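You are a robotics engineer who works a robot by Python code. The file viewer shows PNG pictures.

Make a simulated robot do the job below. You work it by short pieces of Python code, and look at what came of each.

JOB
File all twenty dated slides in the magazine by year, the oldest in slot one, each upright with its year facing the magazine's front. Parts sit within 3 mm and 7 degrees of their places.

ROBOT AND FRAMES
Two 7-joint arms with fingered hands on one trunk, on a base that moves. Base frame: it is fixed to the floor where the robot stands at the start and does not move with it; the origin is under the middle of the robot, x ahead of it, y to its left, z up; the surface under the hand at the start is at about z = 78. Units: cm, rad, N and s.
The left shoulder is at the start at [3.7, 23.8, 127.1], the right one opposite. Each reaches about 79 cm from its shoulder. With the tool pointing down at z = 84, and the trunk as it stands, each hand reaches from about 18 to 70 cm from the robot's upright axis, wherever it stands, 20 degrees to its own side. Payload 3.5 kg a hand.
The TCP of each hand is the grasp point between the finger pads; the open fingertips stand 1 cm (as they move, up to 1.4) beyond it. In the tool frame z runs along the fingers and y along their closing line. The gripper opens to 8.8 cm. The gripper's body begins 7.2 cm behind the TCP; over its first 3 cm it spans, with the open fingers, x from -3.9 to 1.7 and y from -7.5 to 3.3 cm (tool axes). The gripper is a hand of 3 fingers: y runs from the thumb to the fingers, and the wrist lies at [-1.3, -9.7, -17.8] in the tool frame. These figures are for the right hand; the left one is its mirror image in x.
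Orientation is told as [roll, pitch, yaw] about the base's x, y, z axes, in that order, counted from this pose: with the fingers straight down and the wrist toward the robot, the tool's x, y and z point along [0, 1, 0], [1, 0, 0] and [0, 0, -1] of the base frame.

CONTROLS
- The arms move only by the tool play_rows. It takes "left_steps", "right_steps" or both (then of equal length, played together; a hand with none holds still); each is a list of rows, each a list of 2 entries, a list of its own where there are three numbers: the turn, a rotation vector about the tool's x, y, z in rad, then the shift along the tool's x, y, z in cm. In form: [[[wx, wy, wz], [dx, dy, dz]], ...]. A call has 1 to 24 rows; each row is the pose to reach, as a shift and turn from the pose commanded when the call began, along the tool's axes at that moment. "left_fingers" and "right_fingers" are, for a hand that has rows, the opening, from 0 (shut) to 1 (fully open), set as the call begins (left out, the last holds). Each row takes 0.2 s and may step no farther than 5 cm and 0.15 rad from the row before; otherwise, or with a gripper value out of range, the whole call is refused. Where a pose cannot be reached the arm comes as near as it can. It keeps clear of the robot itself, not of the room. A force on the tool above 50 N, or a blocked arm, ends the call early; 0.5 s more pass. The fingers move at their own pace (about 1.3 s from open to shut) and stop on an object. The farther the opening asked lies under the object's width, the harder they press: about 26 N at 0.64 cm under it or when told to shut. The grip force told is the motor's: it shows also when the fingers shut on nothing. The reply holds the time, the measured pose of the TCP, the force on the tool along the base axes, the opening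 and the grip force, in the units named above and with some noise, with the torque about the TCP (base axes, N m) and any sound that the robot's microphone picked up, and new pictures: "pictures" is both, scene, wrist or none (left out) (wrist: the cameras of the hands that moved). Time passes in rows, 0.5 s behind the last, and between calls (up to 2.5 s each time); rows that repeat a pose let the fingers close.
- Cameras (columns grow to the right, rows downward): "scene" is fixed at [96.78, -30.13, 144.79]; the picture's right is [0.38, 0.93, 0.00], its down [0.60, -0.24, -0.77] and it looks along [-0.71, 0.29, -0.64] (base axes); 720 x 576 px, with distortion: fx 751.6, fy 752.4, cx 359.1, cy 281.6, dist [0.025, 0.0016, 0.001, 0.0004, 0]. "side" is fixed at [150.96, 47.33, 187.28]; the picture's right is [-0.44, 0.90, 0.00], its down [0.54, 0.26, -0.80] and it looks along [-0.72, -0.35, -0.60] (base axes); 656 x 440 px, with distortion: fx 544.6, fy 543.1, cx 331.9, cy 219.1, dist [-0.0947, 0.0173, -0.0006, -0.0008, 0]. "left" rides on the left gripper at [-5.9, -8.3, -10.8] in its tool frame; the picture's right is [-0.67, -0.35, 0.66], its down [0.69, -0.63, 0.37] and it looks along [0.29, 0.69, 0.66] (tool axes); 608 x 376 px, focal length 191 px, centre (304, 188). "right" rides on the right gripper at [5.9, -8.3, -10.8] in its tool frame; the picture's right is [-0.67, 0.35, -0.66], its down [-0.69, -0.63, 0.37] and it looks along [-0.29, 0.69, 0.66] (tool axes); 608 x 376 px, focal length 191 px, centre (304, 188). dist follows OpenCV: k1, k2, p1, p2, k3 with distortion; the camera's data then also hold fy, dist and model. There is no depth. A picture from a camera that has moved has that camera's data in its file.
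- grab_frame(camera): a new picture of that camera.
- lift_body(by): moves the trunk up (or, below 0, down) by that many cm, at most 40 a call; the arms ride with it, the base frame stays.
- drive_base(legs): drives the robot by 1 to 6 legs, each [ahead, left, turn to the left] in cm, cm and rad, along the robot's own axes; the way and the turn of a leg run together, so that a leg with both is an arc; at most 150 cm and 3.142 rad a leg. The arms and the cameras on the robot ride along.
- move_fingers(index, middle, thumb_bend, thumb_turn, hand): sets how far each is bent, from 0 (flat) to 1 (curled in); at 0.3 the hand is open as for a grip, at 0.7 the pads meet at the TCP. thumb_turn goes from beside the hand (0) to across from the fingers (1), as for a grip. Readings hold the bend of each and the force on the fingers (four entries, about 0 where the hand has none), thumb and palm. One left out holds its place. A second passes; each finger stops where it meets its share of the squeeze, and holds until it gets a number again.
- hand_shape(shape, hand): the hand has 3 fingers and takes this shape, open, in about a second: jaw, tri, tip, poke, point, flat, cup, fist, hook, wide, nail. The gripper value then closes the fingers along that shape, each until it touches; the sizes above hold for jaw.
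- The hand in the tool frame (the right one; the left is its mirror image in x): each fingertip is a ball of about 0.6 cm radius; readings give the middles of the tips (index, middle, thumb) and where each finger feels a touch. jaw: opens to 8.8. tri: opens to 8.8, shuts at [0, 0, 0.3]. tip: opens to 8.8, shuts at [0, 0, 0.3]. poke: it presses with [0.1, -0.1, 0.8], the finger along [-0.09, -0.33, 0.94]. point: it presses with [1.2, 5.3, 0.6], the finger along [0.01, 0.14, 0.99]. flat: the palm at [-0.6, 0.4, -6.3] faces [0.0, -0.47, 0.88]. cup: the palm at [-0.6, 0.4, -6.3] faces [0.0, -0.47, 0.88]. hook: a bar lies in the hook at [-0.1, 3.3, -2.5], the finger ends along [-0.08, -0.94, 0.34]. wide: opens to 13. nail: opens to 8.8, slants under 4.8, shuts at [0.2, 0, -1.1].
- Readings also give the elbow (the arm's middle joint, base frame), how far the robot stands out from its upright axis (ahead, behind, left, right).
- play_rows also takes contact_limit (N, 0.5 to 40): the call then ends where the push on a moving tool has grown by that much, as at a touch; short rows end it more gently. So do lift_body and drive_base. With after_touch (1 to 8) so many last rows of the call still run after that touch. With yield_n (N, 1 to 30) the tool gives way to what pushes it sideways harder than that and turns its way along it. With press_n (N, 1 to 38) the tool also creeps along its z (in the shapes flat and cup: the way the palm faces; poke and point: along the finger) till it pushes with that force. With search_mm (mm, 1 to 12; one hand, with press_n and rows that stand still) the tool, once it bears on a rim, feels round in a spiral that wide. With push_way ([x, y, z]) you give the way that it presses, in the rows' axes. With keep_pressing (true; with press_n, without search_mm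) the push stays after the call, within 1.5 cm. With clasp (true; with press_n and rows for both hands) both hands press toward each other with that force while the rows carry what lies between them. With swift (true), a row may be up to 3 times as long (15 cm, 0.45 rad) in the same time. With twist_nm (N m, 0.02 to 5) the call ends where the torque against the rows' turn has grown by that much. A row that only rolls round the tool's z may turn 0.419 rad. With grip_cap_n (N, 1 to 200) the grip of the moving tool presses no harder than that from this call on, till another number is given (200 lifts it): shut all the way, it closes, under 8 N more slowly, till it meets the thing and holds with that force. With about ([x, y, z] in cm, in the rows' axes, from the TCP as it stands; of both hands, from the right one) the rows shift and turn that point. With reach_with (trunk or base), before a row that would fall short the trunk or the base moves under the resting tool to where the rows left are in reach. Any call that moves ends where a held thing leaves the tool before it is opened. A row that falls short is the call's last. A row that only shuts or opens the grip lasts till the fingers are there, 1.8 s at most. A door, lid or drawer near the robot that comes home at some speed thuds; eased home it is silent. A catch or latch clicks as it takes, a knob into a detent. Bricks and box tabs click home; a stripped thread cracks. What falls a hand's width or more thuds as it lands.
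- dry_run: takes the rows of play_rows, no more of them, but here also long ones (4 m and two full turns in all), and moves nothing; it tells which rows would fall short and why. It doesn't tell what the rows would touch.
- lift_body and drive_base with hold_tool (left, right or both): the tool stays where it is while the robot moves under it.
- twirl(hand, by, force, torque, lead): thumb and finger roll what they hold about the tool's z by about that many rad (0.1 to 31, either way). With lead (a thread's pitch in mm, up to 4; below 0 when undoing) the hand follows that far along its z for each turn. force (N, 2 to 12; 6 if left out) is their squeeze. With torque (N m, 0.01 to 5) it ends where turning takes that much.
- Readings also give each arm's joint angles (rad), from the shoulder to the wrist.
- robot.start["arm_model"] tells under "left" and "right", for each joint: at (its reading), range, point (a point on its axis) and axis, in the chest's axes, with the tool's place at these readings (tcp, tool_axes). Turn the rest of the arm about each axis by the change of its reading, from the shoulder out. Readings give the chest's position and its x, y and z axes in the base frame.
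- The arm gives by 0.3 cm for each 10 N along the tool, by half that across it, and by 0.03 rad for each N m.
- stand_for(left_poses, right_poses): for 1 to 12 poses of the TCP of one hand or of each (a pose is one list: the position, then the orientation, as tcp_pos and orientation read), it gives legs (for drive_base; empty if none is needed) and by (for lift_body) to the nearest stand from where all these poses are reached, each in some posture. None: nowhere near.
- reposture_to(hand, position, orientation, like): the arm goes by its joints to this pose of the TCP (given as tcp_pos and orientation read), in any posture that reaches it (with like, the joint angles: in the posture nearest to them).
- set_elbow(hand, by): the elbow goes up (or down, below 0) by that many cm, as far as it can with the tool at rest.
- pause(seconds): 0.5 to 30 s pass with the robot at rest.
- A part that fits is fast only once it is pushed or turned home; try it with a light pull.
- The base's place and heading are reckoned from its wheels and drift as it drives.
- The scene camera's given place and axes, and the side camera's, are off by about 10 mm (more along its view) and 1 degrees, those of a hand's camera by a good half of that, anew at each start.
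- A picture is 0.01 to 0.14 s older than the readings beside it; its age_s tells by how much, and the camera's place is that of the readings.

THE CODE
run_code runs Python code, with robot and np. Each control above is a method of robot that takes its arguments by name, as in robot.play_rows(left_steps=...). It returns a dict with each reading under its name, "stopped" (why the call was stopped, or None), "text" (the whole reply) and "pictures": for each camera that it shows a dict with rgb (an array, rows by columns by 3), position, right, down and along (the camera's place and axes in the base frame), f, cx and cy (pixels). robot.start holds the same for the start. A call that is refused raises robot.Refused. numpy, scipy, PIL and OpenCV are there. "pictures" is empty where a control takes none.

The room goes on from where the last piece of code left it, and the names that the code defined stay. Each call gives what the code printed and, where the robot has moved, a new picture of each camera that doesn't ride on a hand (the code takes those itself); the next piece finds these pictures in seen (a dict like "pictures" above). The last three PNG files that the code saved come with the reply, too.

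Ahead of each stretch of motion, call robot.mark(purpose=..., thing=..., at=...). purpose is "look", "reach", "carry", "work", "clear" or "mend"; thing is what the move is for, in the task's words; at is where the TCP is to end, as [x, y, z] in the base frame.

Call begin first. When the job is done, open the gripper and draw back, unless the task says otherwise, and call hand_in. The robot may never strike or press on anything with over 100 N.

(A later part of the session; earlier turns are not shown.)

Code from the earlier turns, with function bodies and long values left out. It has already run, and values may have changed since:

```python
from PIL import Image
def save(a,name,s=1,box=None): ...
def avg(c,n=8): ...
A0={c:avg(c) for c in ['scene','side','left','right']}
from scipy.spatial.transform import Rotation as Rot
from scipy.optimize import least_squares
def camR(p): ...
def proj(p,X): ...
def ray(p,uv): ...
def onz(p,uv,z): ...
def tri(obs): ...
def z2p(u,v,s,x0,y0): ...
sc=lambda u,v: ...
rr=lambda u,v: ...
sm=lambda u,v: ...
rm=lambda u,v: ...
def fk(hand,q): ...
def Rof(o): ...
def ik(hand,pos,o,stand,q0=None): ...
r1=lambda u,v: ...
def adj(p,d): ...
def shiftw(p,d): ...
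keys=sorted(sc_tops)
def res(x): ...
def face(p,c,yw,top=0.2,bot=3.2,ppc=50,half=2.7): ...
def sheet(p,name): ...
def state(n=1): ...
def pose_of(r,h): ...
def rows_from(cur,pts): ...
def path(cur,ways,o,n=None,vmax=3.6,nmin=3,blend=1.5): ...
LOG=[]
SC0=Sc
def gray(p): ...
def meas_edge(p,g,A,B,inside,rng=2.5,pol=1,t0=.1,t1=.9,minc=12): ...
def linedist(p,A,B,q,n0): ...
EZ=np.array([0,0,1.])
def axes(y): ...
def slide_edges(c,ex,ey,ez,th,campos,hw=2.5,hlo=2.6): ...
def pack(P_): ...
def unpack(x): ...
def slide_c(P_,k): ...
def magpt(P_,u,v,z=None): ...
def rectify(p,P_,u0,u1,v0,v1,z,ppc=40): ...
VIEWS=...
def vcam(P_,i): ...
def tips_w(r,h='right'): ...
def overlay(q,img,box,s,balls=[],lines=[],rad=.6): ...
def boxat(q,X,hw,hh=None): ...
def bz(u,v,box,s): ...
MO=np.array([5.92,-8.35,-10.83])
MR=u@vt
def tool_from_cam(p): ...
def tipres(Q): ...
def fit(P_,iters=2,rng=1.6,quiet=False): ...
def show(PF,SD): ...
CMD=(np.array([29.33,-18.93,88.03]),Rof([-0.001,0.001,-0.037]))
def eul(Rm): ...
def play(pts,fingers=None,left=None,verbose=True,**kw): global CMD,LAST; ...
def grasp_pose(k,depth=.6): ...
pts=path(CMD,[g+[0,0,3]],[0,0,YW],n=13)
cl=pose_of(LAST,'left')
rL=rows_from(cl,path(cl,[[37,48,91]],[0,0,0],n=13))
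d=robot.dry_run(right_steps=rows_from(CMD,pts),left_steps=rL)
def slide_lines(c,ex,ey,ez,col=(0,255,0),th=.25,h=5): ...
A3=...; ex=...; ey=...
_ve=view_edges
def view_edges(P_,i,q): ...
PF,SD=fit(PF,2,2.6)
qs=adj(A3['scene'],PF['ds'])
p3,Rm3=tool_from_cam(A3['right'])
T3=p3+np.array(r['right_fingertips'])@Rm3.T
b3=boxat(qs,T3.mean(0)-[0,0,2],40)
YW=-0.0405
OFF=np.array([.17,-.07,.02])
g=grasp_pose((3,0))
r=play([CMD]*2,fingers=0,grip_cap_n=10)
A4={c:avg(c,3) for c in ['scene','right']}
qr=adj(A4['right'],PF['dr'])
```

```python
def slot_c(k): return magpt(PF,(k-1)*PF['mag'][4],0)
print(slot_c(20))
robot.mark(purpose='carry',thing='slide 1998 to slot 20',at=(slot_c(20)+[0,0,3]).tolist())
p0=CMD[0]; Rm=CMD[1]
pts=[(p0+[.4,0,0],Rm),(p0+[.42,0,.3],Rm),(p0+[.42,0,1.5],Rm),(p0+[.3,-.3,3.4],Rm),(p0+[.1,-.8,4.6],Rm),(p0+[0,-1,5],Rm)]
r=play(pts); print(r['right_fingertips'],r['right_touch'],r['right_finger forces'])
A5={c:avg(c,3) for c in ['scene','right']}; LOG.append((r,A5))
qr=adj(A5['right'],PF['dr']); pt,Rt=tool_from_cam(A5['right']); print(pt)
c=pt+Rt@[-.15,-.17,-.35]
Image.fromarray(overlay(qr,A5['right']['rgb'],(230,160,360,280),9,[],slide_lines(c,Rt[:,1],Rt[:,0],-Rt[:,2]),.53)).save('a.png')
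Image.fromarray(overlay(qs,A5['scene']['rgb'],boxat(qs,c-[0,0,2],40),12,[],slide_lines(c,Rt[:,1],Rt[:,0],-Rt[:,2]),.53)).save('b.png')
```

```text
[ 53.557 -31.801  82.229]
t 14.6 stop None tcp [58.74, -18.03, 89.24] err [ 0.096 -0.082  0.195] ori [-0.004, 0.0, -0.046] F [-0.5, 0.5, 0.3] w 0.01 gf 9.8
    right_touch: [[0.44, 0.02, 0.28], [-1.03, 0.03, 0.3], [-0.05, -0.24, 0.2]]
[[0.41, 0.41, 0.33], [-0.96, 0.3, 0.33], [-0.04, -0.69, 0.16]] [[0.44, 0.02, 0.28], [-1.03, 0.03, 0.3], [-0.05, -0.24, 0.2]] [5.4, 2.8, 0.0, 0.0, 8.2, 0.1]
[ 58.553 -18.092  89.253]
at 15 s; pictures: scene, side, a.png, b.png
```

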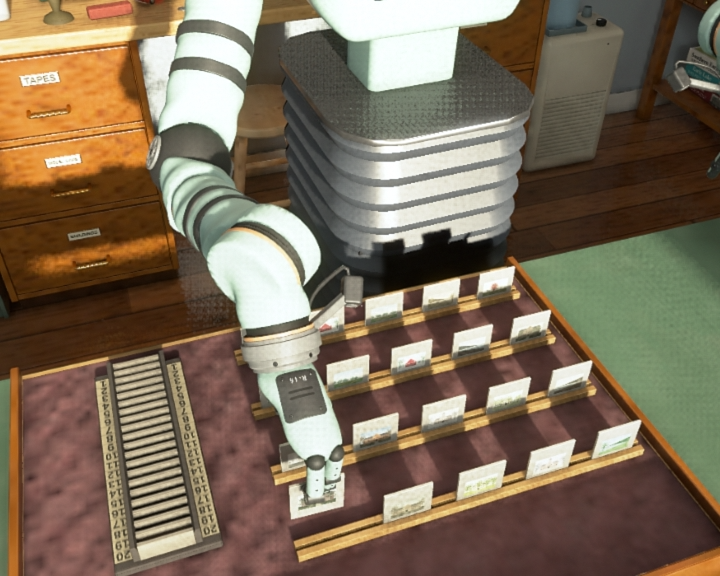

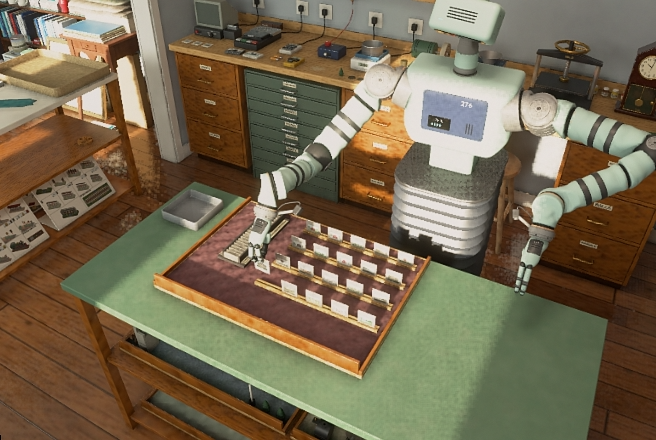

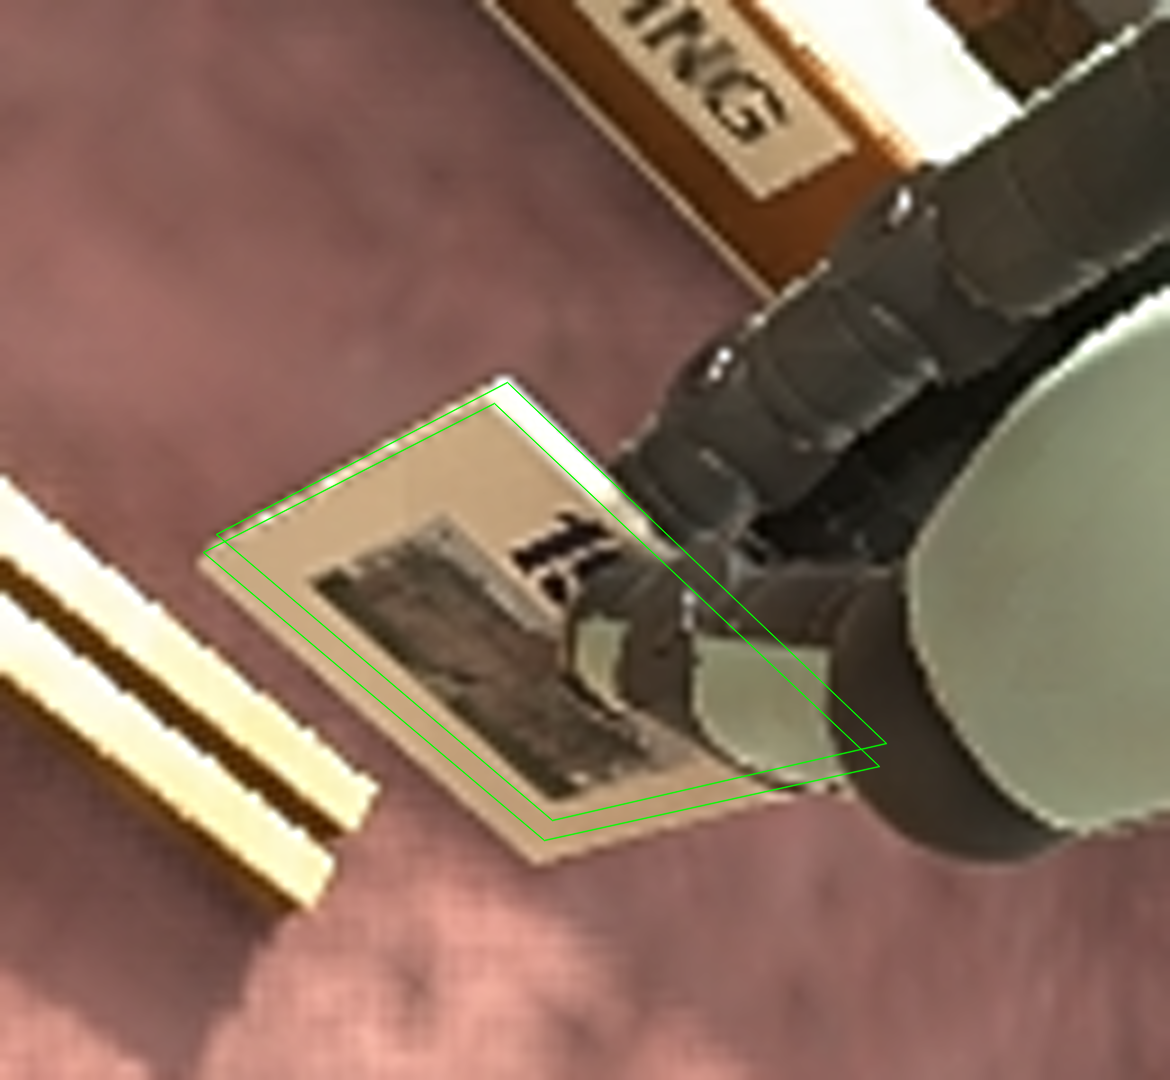

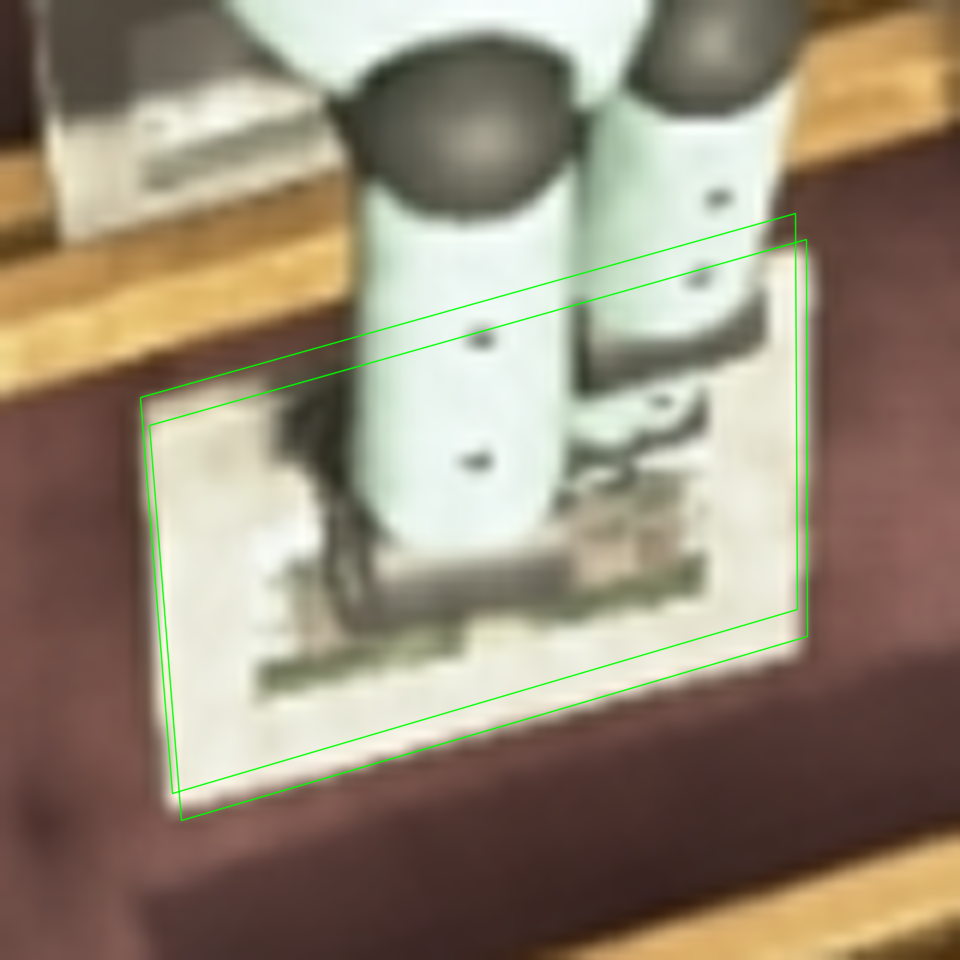

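```python
TH=.25
def cam_from_tool(p,pt,Rt):
    q=dict(p); R=MR@Rt.T; q['right'],q['down'],q['along']=R; q['position']=pt+Rt@MO; return adj(q,PF['dr'])
def slide_in_tool(h):
    "h: top centre (3), rotvec (3) in tool frame -> centre, ex (normal, away from robot), ey, ez(up)"
    Rs=Rot.from_rotvec(h[3:6]).as_matrix(); return h[:3],Rs[:,1],Rs[:,0],-Rs[:,2]
def held_edges(c,ex,ey,ez,campos,kind,H=5.):
    sx=np.sign((campos-c)@ex); mid=c-2.5*ez; E=[]
    f=c-sx*TH/2*ex; n=c+sx*TH/2*ex-H*ez
    for a,b in ([(1.15,1.8),(1.8,2.4)] if kind=='hand' else [(-2.4,-1.7)]): E.append((f+a*ey,f+b*ey,mid))
    for a in (-2.4,-1.2,0,1.2): E.append((n+a*ey,n+(a+1.2)*ey,mid))
    for s in(-1,1):
        e=c+s*2.5*ey; k=-sx if ((campos-e)@ey)*s>0 else sx; e=e+k*TH/2*ex
        segs=[(.2,1.7),(1.7,3.2),(3.2,4.8)] if not(kind=='hand' and s==-1) else [(2.4,3.6),(3.6,4.8)]
        for a,b in segs: E.append((e-a*ez,e-b*ez,mid))
    return E
def lres(q,E,M,bias,sig):
    idx=[j for j,m_ in enumerate(M) if m_ is not None]
    if not idx: return np.zeros(0)
    a=proj(q,[E[j][0] for j in idx]); b=proj(q,[E[j][1] for j in idx]); t=b-a; t/=np.linalg.norm(t,axis=1,keepdims=True)
    n=np.c_[-t[:,1],t[:,0]]; n*=np.sign((n*np.array([M[j][2] for j in idx])).sum(1))[:,None]
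    return ((n*(np.array([M[j][0] for j in idx])-a)).sum(1)+bias)/sig
def fit_held(A,r,h0,use_scene=True,freeH=False,rngs=(3.5,1.8,1.3)):
    ph=A['right']; qh=cam_from_tool(ph,np.zeros(3),np.eye(3)); gh=gray(ph)
    pt,Rt=tool_from_cam(ph); pt=(pt+np.array(r['right_tcp_pos']))/2
    ft=np.array(r['right_fingertips']); ymid=((ft[0,1]*.66+ft[1,1]*.34)+ft[2,1])/2+.03
    if use_scene: qs=adj(A['scene'],PF['ds']); gs=gray(A['scene'])
    def geo(x):
        c,ex,ey,ez=slide_in_tool(x[:6]); H=x[9] if freeH else 5.
        Eh=held_edges(c,ex,ey,ez,qh['position'],'hand',H)
        Es=held_edges(pt+x[6:9]+Rt@c,Rt@ex,Rt@ey,Rt@ez,qs['position'],'scene',H) if use_scene else []
        return Eh,Es
    x=np.r_[h0,0,0,0,5.]
    for rg in rngs:
        Eh,Es=geo(x)
        Mh=[meas_edge(qh,gh,*e,rng=rg,t0=0,t1=1,minc=6) for e in Eh]; Ms=[meas_edge(qs,gs,*e,rng=rg,t0=0,t1=1,minc=10) for e in Es]
        def f(x,split=False):
            Eh,Es=geo(x); c,ex,ey,ez=slide_in_tool(x[:6]); yc=c[1]-(ex[2]*(.25-c[2])+ex[0]*(-.05-c[0]))/ex[1]
            a=lres(qh,Eh,Mh,.1,.2); b=lres(qs,Es,Ms,-.05,.25) if use_scene else np.zeros(0)
            if split: return a*.2,b*.25,yc
            return np.r_[a,b,(yc-ymid)/.04,(x[:6]-h0)/[.25,.3,.25,.1,.03,.06],x[6:9]/.06,(x[9]-5)/.3]
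        s=least_squares(f,x,loss='soft_l1',f_scale=1.5); x=s.x
    return x,f(x,True)
H0=np.array([-.15,-.1,-.35,.05,0,0])
for us,fh in[(True,True),(True,False),(False,False)]:
    x,rs_=fit_held(A5,r,H0,us,fh); print(x,'\n',*rs_)
x,_=fit_held(A5,r,H0); HP=x[:6]
def draw_held(A,x,name,extra=[]):
    pt,Rt=tool_from_cam(A['right']); c,ex_,ey_,ez_=slide_in_tool(x[:6]); qh=cam_from_tool(A['right'],np.zeros(3),np.eye(3))
    a=overlay(qh,A['right']['rgb'],(235,175,345,275),6,[],slide_lines(c,ex_,ey_,ez_))
    qs=adj(A['scene'],PF['ds']); cw=pt+Rt@c
    b=overlay(qs,A['scene']['rgb'],boxat(qs,cw-[0,0,2.5],50),6,[],slide_lines(cw,Rt@ex_,Rt@ey_,Rt@ez_))
    im=np.hstack([a,b]); 
    if name: Image.fromarray(im).save(name)
    return im
draw_held(A5,x,'a.png');
```

```text
[-0.146 -0.138 -0.279  0.036 -0.01   0.037 -0.022 -0.046 -0.004  5.064] 
 [ 0.015 -0.003  0.084  0.026 -0.033 -0.049 -0.046 -0.105 -0.028 -0.079 -0.045] [-0.021  0.018 -0.011 -0.047 -0.001 -0.053  0.225  0.037  0.202  0.094 -0.016] -0.15310094988580739
[-0.149 -0.132 -0.252  0.04  -0.008  0.039 -0.001 -0.055 -0.014  5.   ] 
 [-0.096 -0.084  0.073 -0.028 -0.134 -0.197  0.023 -0.026 -0.004 -0.043 -0.001] [-0.51  -0.098 -0.108 -0.124 -0.062 -0.001  0.234  0.051  0.232  0.122  0.021] -0.14836213833337808
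[-0.142 -0.124 -0.267  0.045 -0.009  0.034  0.     0.     0.     5.   ] 
 [ 0.02  -0.001  0.055  0.017 -0.025 -0.024 -0.046 -0.041  0.034 -0.045 -0.06 ] [] -0.14412555556311663
at 15 s; pictures: a.png
```

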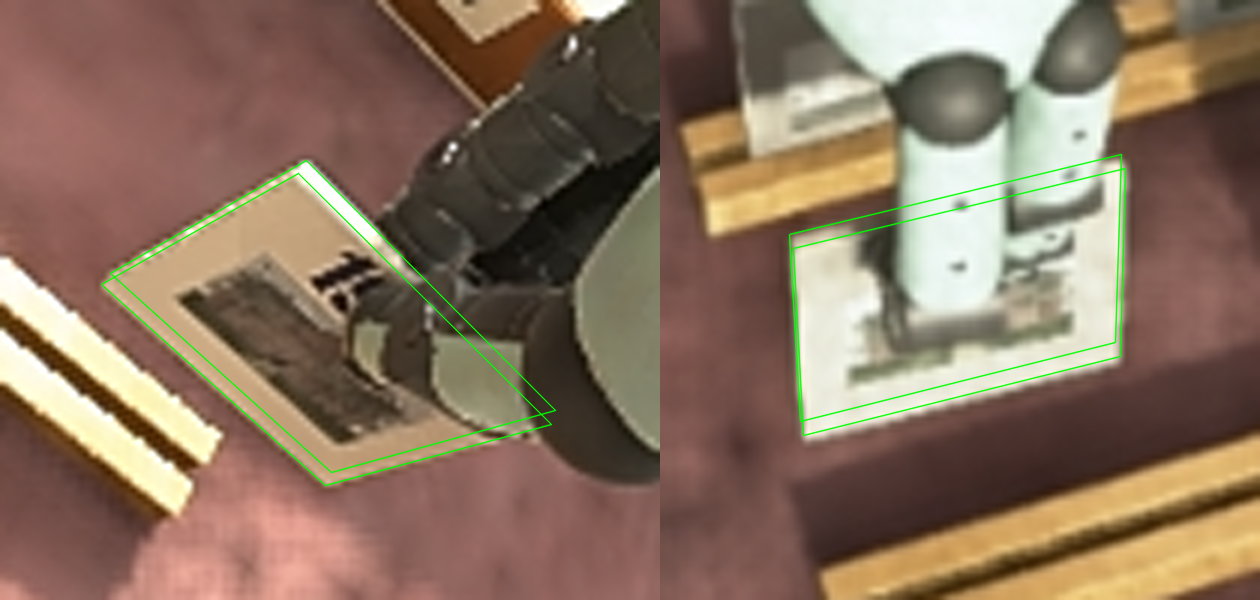

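```python
YM=PF['mag'][3]; ZD=PF['mag'][2]
def tool_for(k,hp,zb,du=0,dv=0):
    "tool pose that puts the held slide's bottom centre at slot k, height zb, upright"
    Rs=Rot.from_rotvec(hp[3:6]).as_matrix(); Rt=Rof([0,0,YM])@Rs.T
    top=magpt(PF,(k-1)*PF['mag'][4]+du,dv,zb+5)
    return top-Rt@hp[:3],Rt
pt_,Rt_=tool_for(20,HP,ZD+.6); print(pt_,eul(Rt_))
r=play(path(CMD,[pt_+[0,0,1.2],pt_],Rt_,n=9,blend=3))
A6={c:avg(c,3) for c in ['scene','right']}; LOG.append((r,A6)); print(tool_from_cam(A6['right'])[0])
qr=adj(A6['right'],PF['dr'])
def mag_lines(ks,col=(0,255,255)):
    m=PF['mag']; L=[]
    for k in ks:
        u=(k-.5)*m[4]; w=m[5]/2
        L.append((np.array([magpt(PF,u-w,-m[6]),magpt(PF,u-w,m[6]),magpt(PF,u+w,m[6]),magpt(PF,u+w,-m[6]),magpt(PF,u-w,-m[6])]),col))
    return L
save(A6['right']['rgb'],'a.png',7,(150,170,350,376))
Image.fromarray(overlay(qr,A6['right']['rgb'],(150,170,350,376),6,[],mag_lines(range(10,21)))).save('b.png')
draw_held(A6,HP,'c.png');
```

```text
[ 53.699 -31.65   87.583] [ 0.007 -0.04  -0.001]
t 17.6 stop None tcp [53.84, -31.62, 87.89] err [0.141 0.03  0.307] ori [0.007, -0.038, -0.004] F [0.1, -0.1, 0.5] w 0.01 gf 10.0
    right_touch: [[0.36, -0.03, 0.21], [-0.85, 0.06, 0.35], [-0.09, -0.24, 0.24]]
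[ 53.687 -31.59   87.685]
at 18 s; pictures: scene, side, a.png, b.png, c.png
```

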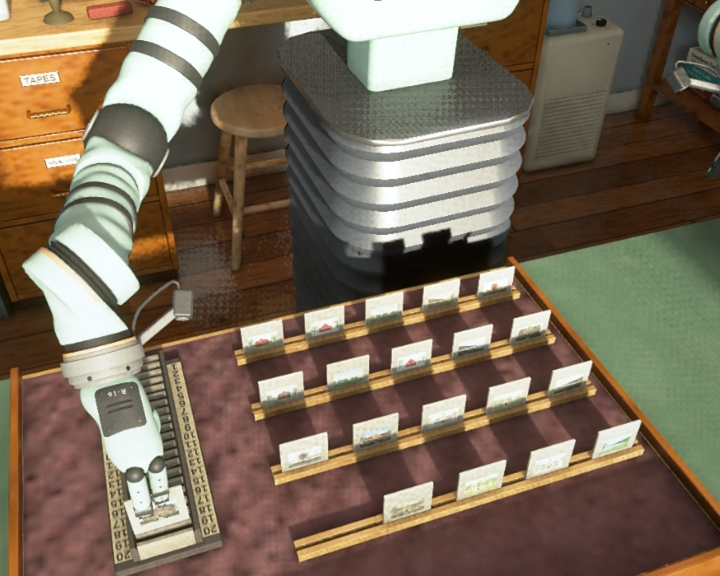

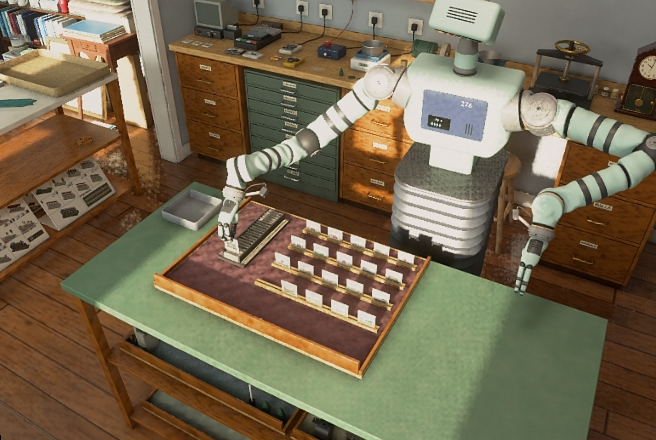

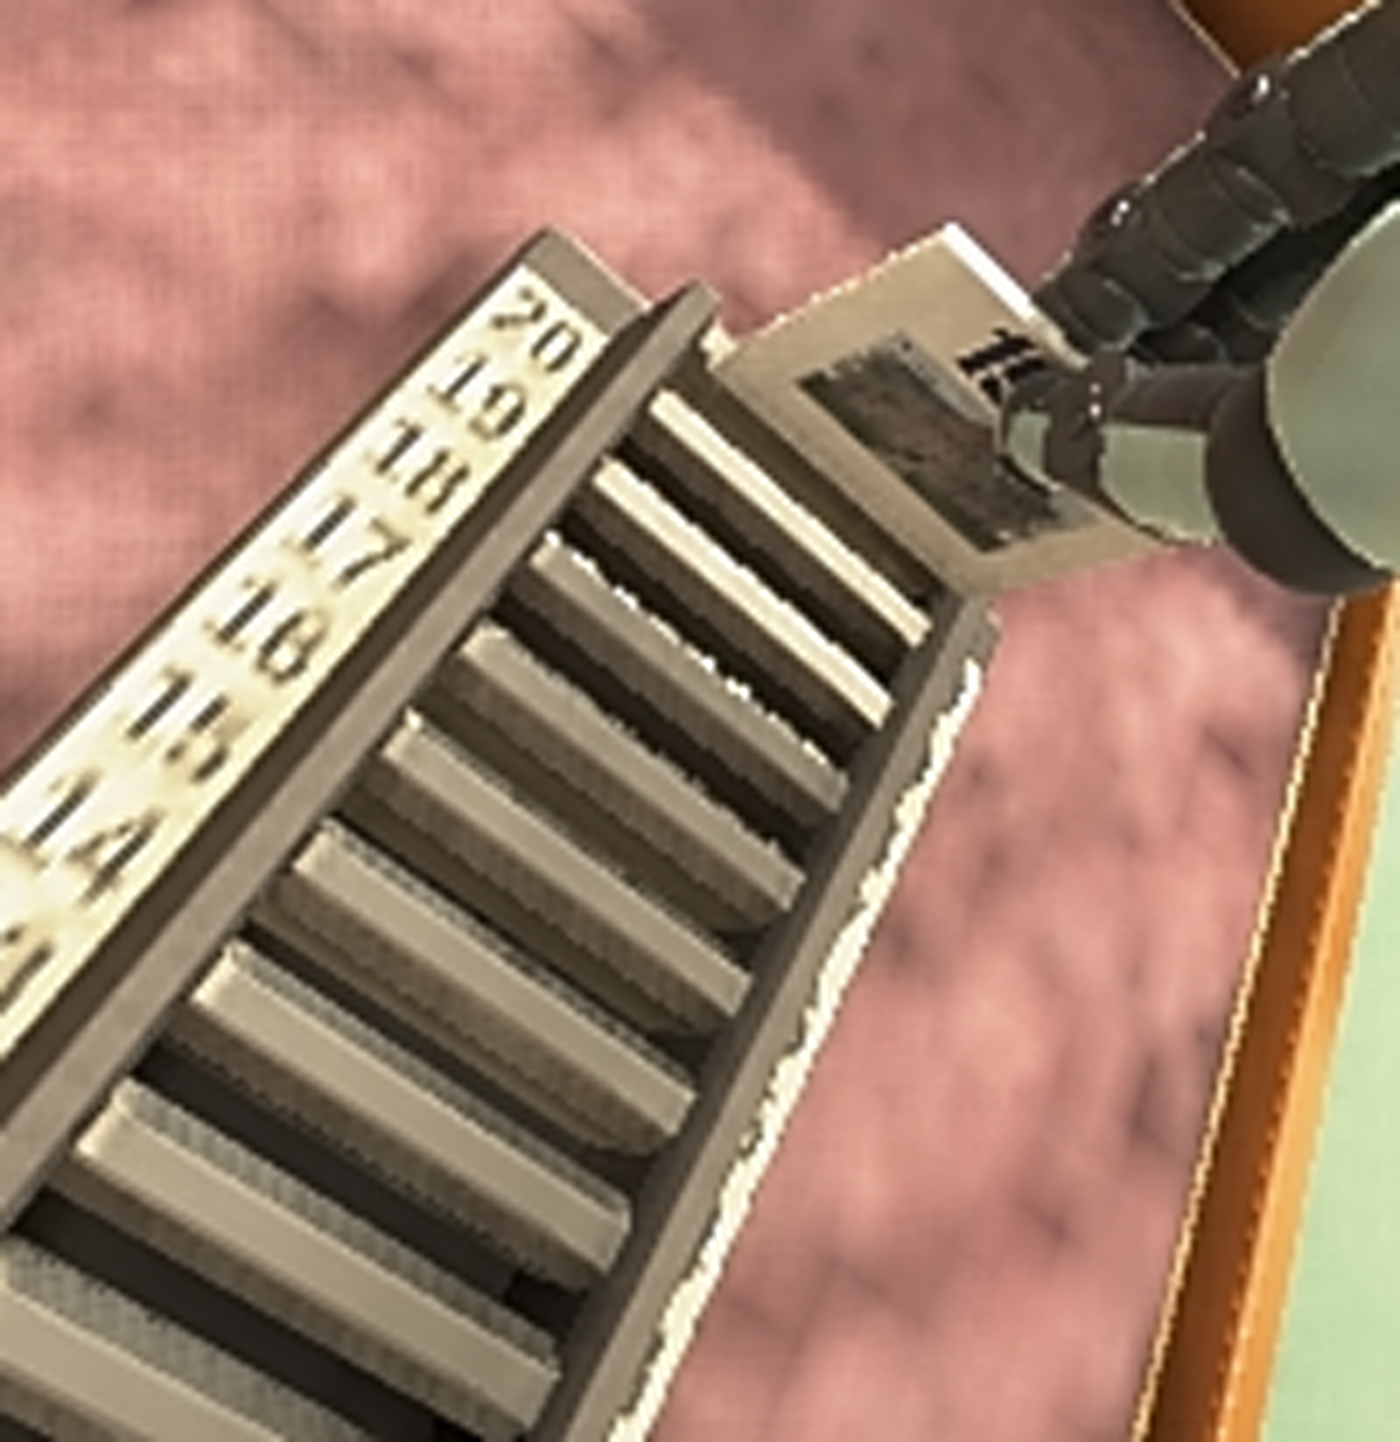

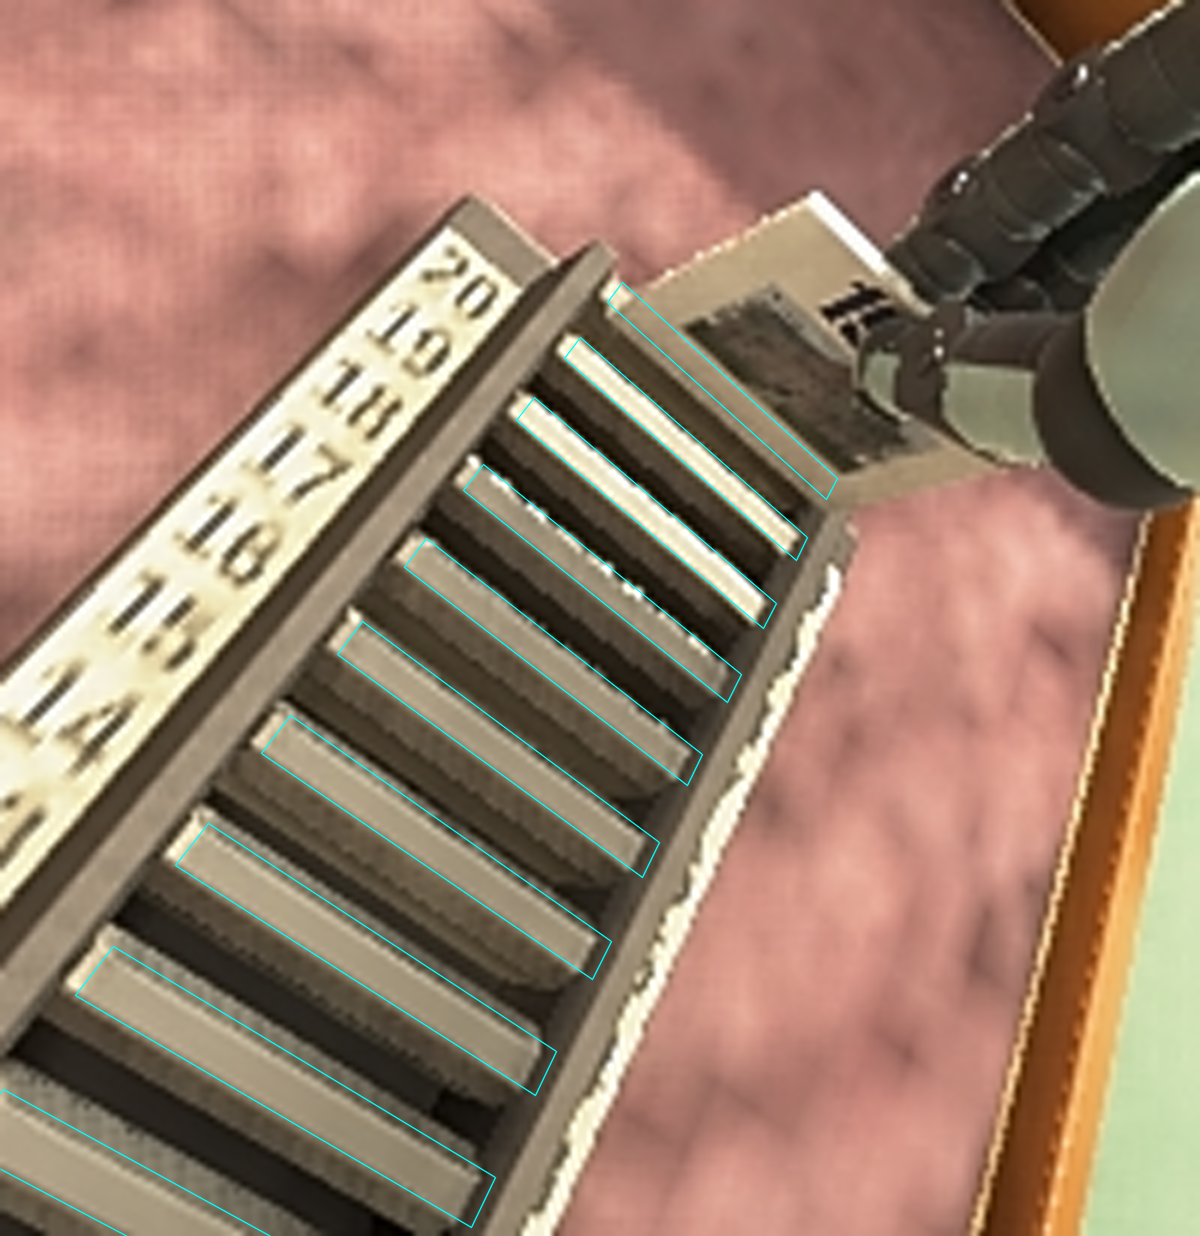

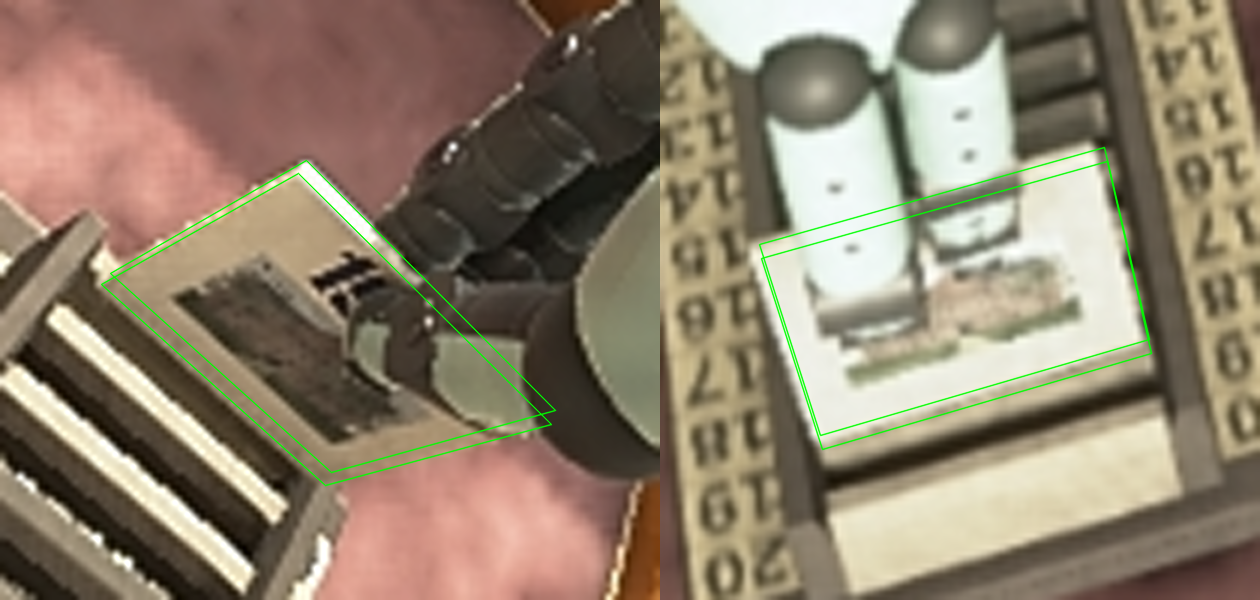

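```python
# refine magazine cross-section (label strip edges, wall top) using scene + hand views, and localise the hand
def loc_edges(k,G,campos):
    m=PF['mag']; E=[]; w=G['w']/2; ex_,ey_=axes(m[3]); uc=(campos-magpt(PF,0,0))@ex_
    for j in range(max(0,k-8),k):
        u=(j-.5)*m[4]; ins=magpt(PF,u,0)
        for a,b in [(-2.2,-.8),(-.7,.7),(.8,2.2)]:
            E.append((magpt(PF,u-w,a),magpt(PF,u-w,b),ins,('n',j)))
            if u-uc>5.0: E.append((magpt(PF,u+w,a),magpt(PF,u+w,b),ins,('f',j)))
        for sd in(-1,1): E.append((magpt(PF,u-w*.75,sd*G['hw']),magpt(PF,u+w*.75,sd*G['hw']),ins,('e',j,sd)))
    u0=max(-.5,(k-7)*1.2); u1=min(23.3,(k+3)*1.2); us=np.linspace(u0,u1,5)
    for a,b in zip(us[:-1],us[1:]):
        ins=magpt(PF,(a+b)/2,4,G['zl'])
        E.append((magpt(PF,a,G['vo'],G['zl']),magpt(PF,b,G['vo'],G['zl']),ins,('lo',)))
        E.append((magpt(PF,a,G['vi'],G['zl']),magpt(PF,b,G['vi'],G['zl']),ins,('li',)))
    if k>=14: E.append((magpt(PF,G['u1'],G['vi']+.2,G['zl']),magpt(PF,G['u1'],G['vo']-.2,G['zl']),magpt(PF,20,4,G['zl']),('l1',)))
    if k<=7: E.append((magpt(PF,G['u0'],G['vi']+.2,G['zl']),magpt(PF,G['u0'],G['vo']-.2,G['zl']),magpt(PF,3,4,G['zl']),('l0',)))
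    return E
G=dict(w=.42,hw=2.56,zl=80.4,vo=4.85,vi=3.25,u0=-.6,u1=23.4)
qS=adj(SC0,PF['ds']); q0=vcam(PF,1)
def strip_edges(G):
    E=[]
    for sd in(1,-1):
        for a in np.arange(0,22,4.4):
            ins=magpt(PF,a+2,4*sd,G['zl']); E.append((magpt(PF,a,sd*G['vo'],G['zl']),magpt(PF,a+4.4,sd*G['vo'],G['zl']),ins))
            if sd==1: E.append((magpt(PF,a,sd*G['vi'],G['zl']),magpt(PF,a+4.4,sd*G['vi'],G['zl']),ins))
        for nm in('u0','u1'): E.append((magpt(PF,G[nm],sd*3.7,G['zl']),magpt(PF,G[nm],sd*4.7,G['zl']),magpt(PF,10,4*sd,G['zl'])))
    return E
nm=['zl','vo','vi','u0','u1']
for rg in(2.5,1.5):
    Ms=[[meas_edge(q,gray(p),*e,rng=rg,t0=0,t1=1) for e in strip_edges(G)] for q,p in((qS,SC0),(q0,A0['right']))]
    def f(x):
        Gq=dict(G,**dict(zip(nm,x))); E=strip_edges(Gq)
        return np.r_[lres(qS,E,Ms[0],-.05,.25),lres(q0,E,Ms[1],.25,.25)]
    s=least_squares(f,[G[n] for n in nm],loss='soft_l1'); G.update(zip(nm,s.x))
print(G,s.fun*.25)
def localize(A,r,k,rngs=(3.2,1.8,1.3),verbose=False):
    ph=A['right']; g=gray(ph); pt,Rt=tool_from_cam(ph); pt=(pt+np.array(r['right_tcp_pos']))/2
    Rt=Rot.from_matrix(np.array([Rt,Rof(r['right_orientation'])])).mean().as_matrix()
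    tool=lambda x:(pt+x[:3],Rot.from_rotvec(x[3:]).as_matrix()@Rt)
    x=np.zeros(6)
    for rg in rngs:
        q=cam_from_tool(ph,*tool(x)); E=loc_edges(k,G,q['position'])
        M=[meas_edge(q,g,*e[:3],rng=rg,t0=0,t1=1,minc=6) for e in E]
        bias=np.array([min(.35,m_[1]/250) for m_ in M if m_ is not None])
        f=lambda x:np.r_[lres(cam_from_tool(ph,*tool(x)),E,M,bias,.25),x[:3]/.09,x[3:]/.003]
        s=least_squares(f,x,loss='cauchy',f_scale=1.5); x=s.x
    rs=s.fun[:-6]*.25
    if verbose: print([(e[3],round(v,2)) for e,v in zip([e for e,m_ in zip(E,M) if m_ is not None],rs)])
    return tool(x),dict(d=x,n=len(rs),N=len(E),med=float(np.median(np.abs(rs))),sd=np.sqrt(np.diag(np.linalg.inv(s.jac.T@s.jac)))[:3])
def slide_vs_slot(T,hp,k):
    c,ex_,ey_,ez_=slide_in_tool(hp); pt,Rt=T; b=pt+Rt@(c-5*ez_); ex,ey=axes(YM); d=b-slot_c(k)
    return np.array([d@ex,d@ey,d[2]]),eul(Rt@Rot.from_rotvec(hp[3:]).as_matrix())-[0,0,YM]
T,info=localize(A6,r,20,verbose=True); print(T[0],eul(T[1]),info); print(slide_vs_slot(T,HP,20))
x,rs_=fit_held(A6,r,HP,True); print(x,*rs_)
pt,Rt=tool_from_cam(A6['right']); pt=(pt+np.array(r['right_tcp_pos']))/2; print('scene-based',slide_vs_slot((pt+x[6:9],Rt),x[:6],20))
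```

```text
{'w': 0.42, 'hw': 2.56, 'zl': np.float64(80.31716019545468), 'vo': np.float64(4.872979430311748), 'vi': np.float64(3.2527066917942107), 'u0': np.float64(-0.6913134488125515), 'u1': np.float64(23.36781902464566)} [-0.201  0.12  -0.146  0.042 -0.097 -0.001 -0.058 -0.087  0.027 -0.145 -0.245 -0.072  0.181  0.112  0.046 -0.008 -0.078 -0.249  0.054 -0.089  0.026 -0.083
  0.05  -0.073  0.023 -0.06   0.027 -0.051  0.019  0.148  0.09   0.205  0.216  0.24   0.169  0.183  0.138 -0.046]
[(('n', 12), np.float64(-0.56)), (('n', 12), np.float64(-0.79)), (('n', 12), np.float64(-0.74)), (('e', 12, 1), np.float64(0.05)), (('n', 13), np.float64(-0.31)), (('n', 13), np.float64(-0.23)), (('n', 13), np.float64(-0.36)), (('e', 13, -1), np.float64(0.24)), (('e', 13, 1), np.float64(0.06)), (('n', 14), np.float64(-0.0)), (('n', 14), np.float64(0.32)), (('n', 14), np.float64(0.18)), (('e', 14, -1), np.float64(0.31)), (('e', 14, 1), np.float64(0.04)), (('n', 15), np.float64(0.05)), (('n', 15), np.float64(0.08)), (('n', 15), np.float64(0.12)), (('e', 15, -1), np.float64(0.3)), (('e', 15, 1), np.float64(0.08)), (('n', 16), np.float64(0.17)), (('f', 16), np.float64(0.24)), (('n', 16), np.float64(0.15)), (('f', 16), np.float64(0.13)), (('n', 16), np.float64(0.15)), (('f', 16), np.float64(-0.06)), (('e', 16, -1), np.float64(0.14)), (('e', 16, 1), np.float64(-0.0)), (('n', 17), np.float64(0.15)), (('f', 17), np.float64(-0.06)), (('n', 17), np.float64(0.2)), (('f', 17), np.float64(-0.17)), (('n', 17), np.float64(0.13)), (('f', 17), np.float64(0.0)), (('e', 17, -1), np.float64(0.23)), (('e', 17, 1), np.float64(-0.05)), (('n', 18), np.float64(0.53)), (('f', 18), np.float64(-0.05)), (('n', 18), np.float64(0.51)), (('f', 18), np.float64(0.06)), (('n', 18), np.float64(0.42)), (('f', 18), np.float64(0.19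)), (('e', 18, -1), np.float64(0.22)), (('e', 18, 1), np.float64(0.06)), (('n', 19), np.float64(0.57)), (('f', 19), np.float64(0.25)), (('n', 19), np.float64(0.55)), (('f', 19), np.float64(0.34)), (('n', 19), np.float64(0.4)), (('f', 19), np.float64(0.4)), (('e', 19, -1), np.float64(0.31)), (('e', 19, 1), np.float64(0.14)), (('lo',), np.float64(0.24)), (('li',), np.float64(-0.06)), (('lo',), np.float64(0.16)), (('li',), np.float64(-0.02)), (('lo',), np.float64(0.05)), (('li',), np.float64(-0.01)), (('lo',), np.float64(0.15)), (('li',), np.float64(0.0)), (('l1',), np.float64(0.28))]
[ 53.678 -31.654  87.756] [-0.011 -0.037 -0.003] {'d': array([-0.086, -0.049, -0.031, -0.017, -0.   , -0.   ]), 'n': 60, 'N': 61, 'med': 0.16888532474854623, 'sd': array([0.016, 0.029, 0.029])}
(array([-0.031, -0.093,  0.778]), array([-0.019,  0.002, -0.003]))
[-0.192 -0.02  -0.077  0.059  0.009  0.042  0.174 -0.067 -0.07   5.   ] [-0.113 -0.046  0.17   0.008 -0.098 -0.268  0.163 -0.079 -0.147] [ 0.101  0.032 -0.055 -0.283  0.066 -0.026 -0.04   0.072  0.077 -0.072] -0.03401321249756486
scene-based (array([0.244, 0.021, 0.566]), array([ 0.014,  0.023, -0.004]))
at 18 s; pictures: none, as the robot has not moved
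```

```python
GN=['w','hw','zl','vo','vi','u0','u1']
def joint(views,PF0,G0,iters=3,rng0=2.6,verbose=True):
    "views: list of (A,r,k) hover views. refits cameras, magazine; returns PF,G"
    global PF
    PFx={k:v.copy() for k,v in PF0.items()}; Gx=dict(G0); nv=len(views); dv=np.zeros(6*nv)
    free=['ds','dr','dw','dp','tray','th','mag','bias']
    def unp(x):
        Q=dict(PFx);i=0
        for k in free: Q[k]=x[i:i+len(PFx[k])]; i+=len(PFx[k])
        return Q,dict(zip(GN,x[i:i+7])),x[i+7:].reshape(-1,6)
    x=np.r_[np.concatenate([PFx[k] for k in free]),[Gx[n] for n in GN],dv]
    base=[]
    for A,r_,k in views:
        pt,Rt=tool_from_cam(A['right']); base.append(((pt+np.array(r_['right_tcp_pos']))/2,Rot.from_matrix(np.array([Rt,Rof(r_['right_orientation'])])).mean().as_matrix()))
    def build(x,cps=None):
        global PF
        Q,Gq,d=unp(x); keep=PF; PF=Q; out=[]
        for i,V in enumerate(VIEWS):
            q=vcam(Q,i); E=view_edges(Q,i,q)
            if i<2: E=E+[e+(('s',),) for e in strip_edges(Gq)]
            out.append((q,E,V['p']))
        for j,(A,r_,k) in enumerate(views):
            q=cam_from_tool(A['right'],base[j][0]+d[j,:3],Rot.from_rotvec(d[j,3:]).as_matrix()@base[j][1])
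            out.append((q,loc_edges(k,Gq,base[j][0]+base[j][1]@MO),A['right']))
        PF=keep; return out
    for it in range(iters):
        B=build(x); M=[[meas_edge(q,gray(p),*e[:3],rng=(rng0 if it==0 and i>=len(VIEWS) else 1.5),t0=.03,t1=.97,minc=6) for e in E] for i,(q,E,p) in enumerate(B)]
        con=[np.array([m_[1] for m_ in Mi if m_ is not None]) for Mi in M]
        def f(x,split=False):
            Q,Gq,d=unp(x); B=build(x)
            out=[lres(q,E,M[i],Q['bias'][0] if i==0 else Q['bias'][1]+Q['bias'][2]*(con[i]-60)/60,.25) for i,(q,E,p) in enumerate(B)]
            if split: return out,B
            return np.r_[np.concatenate(out),tipres(Q).ravel()/.8,Q['ds'][:3]/.012,Q['ds'][3:]/.8,Q['dr'][:3]/.006,Q['dr'][3:]/.4,Q['dw']/[.3,.4,.005],
              (Q['dp'].reshape(-1,6)/[.002,.002,.002,.09,.09,.09]).ravel(),(Q['th']-.25)/.03,Q['bias']/.3,(Q['mag'][7]-80.15)/.1,(Q['mag'][4]-1.2)/.001,(Q['tray'][4]-9)/.01,(Q['tray'][5]-7.8)/.02,
              (d/[.07,.07,.07,.002,.002,.002]).ravel(),(Q['mag'][5]-Gq['w'])/.02]
        s=least_squares(f,x,loss='soft_l1',f_scale=1.5,x_scale='jac',max_nfev=6); x=s.x
        out,B=f(x,True); print([(len(o),round(float(np.sqrt(np.mean(o**2))*.25),2)) for o in out])
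    if verbose: print([(e[3],round(float(v)*.25,2)) for e,v in zip([e for e,m_ in zip(B[-1][1],M[-1]) if m_ is not None],out[-1])])
    return unp(x)
PF2,G2,dv=joint([(A6,r,20)],PF,G)
for k in ['ds','dr','dw','tray','th','mag','bias']: print(k,PF2[k])
print(PF2['dp'].reshape(-1,6)[:5]); print({k:round(float(v),3) for k,v in G2.items()},dv)
```

```text
[(165, 0.14), (165, 0.13), (63, 0.19), (31, 0.11), (10, 0.1), (55, 0.78)]
[(165, 0.12), (165, 0.13), (63, 0.17), (31, 0.1), (10, 0.09), (52, 0.17)]
[(163, 0.11), (164, 0.16), (63, 0.17), (31, 0.1), (10, 0.11), (57, 0.15)]
[(('n', 12), -0.07), (('n', 12), -0.32), (('n', 12), -0.28), (('e', 12, 1), -0.01), (('n', 13), -0.09), (('n', 13), 0.02), (('n', 13), -0.09), (('e', 13, -1), -0.0), (('e', 13, 1), 0.0), (('n', 14), 0.04), (('n', 14), 0.43), (('n', 14), 0.3), (('e', 14, -1), 0.1), (('e', 14, 1), -0.05), (('n', 15), -0.05), (('n', 15), 0.03), (('n', 15), 0.15), (('e', 15, -1), 0.09), (('e', 15, 1), 0.01), (('n', 16), -0.03), (('n', 16), 0.01), (('n', 16), 0.12), (('e', 16, -1), -0.06), (('e', 16, 1), -0.11), (('n', 17), -0.17), (('f', 17), -0.12), (('n', 17), 0.01), (('f', 17), -0.31), (('n', 17), 0.02), (('f', 17), -0.23), (('e', 17, -1), 0.16), (('e', 17, 1), -0.12), (('n', 18), 0.06), (('f', 18), 0.02), (('n', 18), 0.14), (('f', 18), 0.02), (('n', 18), 0.15), (('f', 18), 0.03), (('e', 18, -1), 0.05), (('e', 18, 1), -0.01), (('n', 19), 0.05), (('f', 19), 0.34), (('n', 19), 0.14), (('f', 19), 0.31), (('n', 19), 0.1), (('f', 19), 0.25), (('e', 19, -1), 0.01), (('e', 19, 1), 0.0), (('lo',), 0.22), (('li',), -0.07), (('lo',), 0.11), (('li',), -0.03), (('lo',), -0.04), (('li',), -0.02), (('lo',), 0.07), (('li',), -0.02), (('l1',), 0.16)]
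ds [-0.008  0.007  0.012  0.61  -0.254  0.006]
dr [ 0.007 -0.004  0.004 -0.286 -0.07  -0.541]
dw [-0.118 -0.024 -0.001]
tray [ 31.802 -16.092  84.421  -0.037   9.      7.807]
th [0.204]
mag [ 30.848 -30.879  82.273  -0.037   1.2     0.42    2.558  80.15 ]
bias [-0.071  0.136  0.061]
[[ 0.    -0.     0.     0.     0.    -0.   ]
 [ 0.001 -0.001  0.001  0.029  0.032 -0.065]
 [ 0.     0.     0.001  0.055  0.024 -0.169]
 [ 0.001 -0.001 -0.001  0.06  -0.003  0.079]
 [ 0.     0.    -0.001 -0.014 -0.031 -0.174]]
{'w': 0.408, 'hw': 2.53, 'zl': 80.385, 'vo': 4.869, 'vi': 3.234, 'u0': -0.693, 'u1': 23.394} [[-0.024 -0.086 -0.037 -0.    -0.001  0.001]]
at 18 s; pictures: none, as the robot has not moved
```

```python
PF=PF2; G=G2; YM=PF['mag'][3]; YW=PF['tray'][3]; ZD=PF['mag'][2]; qs=adj(SC0,PF['ds'])
HOV=[(A6,r,20)]
r5=[l[0] for l in LOG if l[1] is A5][0]
for us in(True,False):
    x,rs_=fit_held(A5,r5,H0,us); print(x,*rs_)
HP=fit_held(A5,r5,H0,True)[0][:6]
T,info=localize(A6,r,20); print(T[0],eul(T[1]),info); print(slide_vs_slot(T,HP,20)); print(CMD[0],eul(CMD[1]))
def draw_hover(A,T,hp,k,name=None):
    c,ex_,ey_,ez_=slide_in_tool(hp); pt,Rt=T; L=slide_lines(pt+Rt@c,Rt@ex_,Rt@ey_,Rt@ez_)
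    qh=cam_from_tool(A['right'],pt,Rt); ML=mag_lines(range(max(0,k-3),min(21,k+1)))
    a=overlay(qh,A['right']['rgb'],(215,185,335,295),6,[],L+ML)
    qs=adj(A['scene'],PF['ds']); b=overlay(qs,A['scene']['rgb'],boxat(qs,slot_c(k)+[0,0,2],55),6,[],L+mag_lines([k]))
    im=np.hstack([a,b])
    if name: Image.fromarray(im).save(name)
    return im
draw_hover(A6,T,HP,20,'a.png');
```

```text
[-0.14  -0.143 -0.267  0.038 -0.009  0.033  0.006  0.037 -0.006  5.   ] [-0.064 -0.071  0.041 -0.027 -0.1   -0.129  0.035 -0.023  0.023 -0.006  0.027] [-0.377 -0.046 -0.078 -0.119 -0.077  0.043  0.271  0.086  0.206  0.109  0.019] -0.159846324925824
[-0.144 -0.122 -0.259  0.043 -0.009  0.03   0.     0.     0.     5.   ] [ 0.022 -0.004  0.044  0.013 -0.022 -0.015 -0.032 -0.037  0.027 -0.04  -0.043] [] -0.141265499919192
[ 53.732 -31.668  87.769] [ 0.003 -0.039 -0.003] {'d': array([-0.031, -0.063, -0.019, -0.003, -0.001,  0.001]), 'n': 60, 'N': 61, 'med': 0.14834887845792377, 'sd': array([0.017, 0.022, 0.022])}
(array([-0.04 , -0.122,  0.757]), array([-0.005, -0.001,  0.001]))
[ 53.699 -31.65   87.583] [ 0.007 -0.04  -0.001]
at 18 s; pictures: a.png
```

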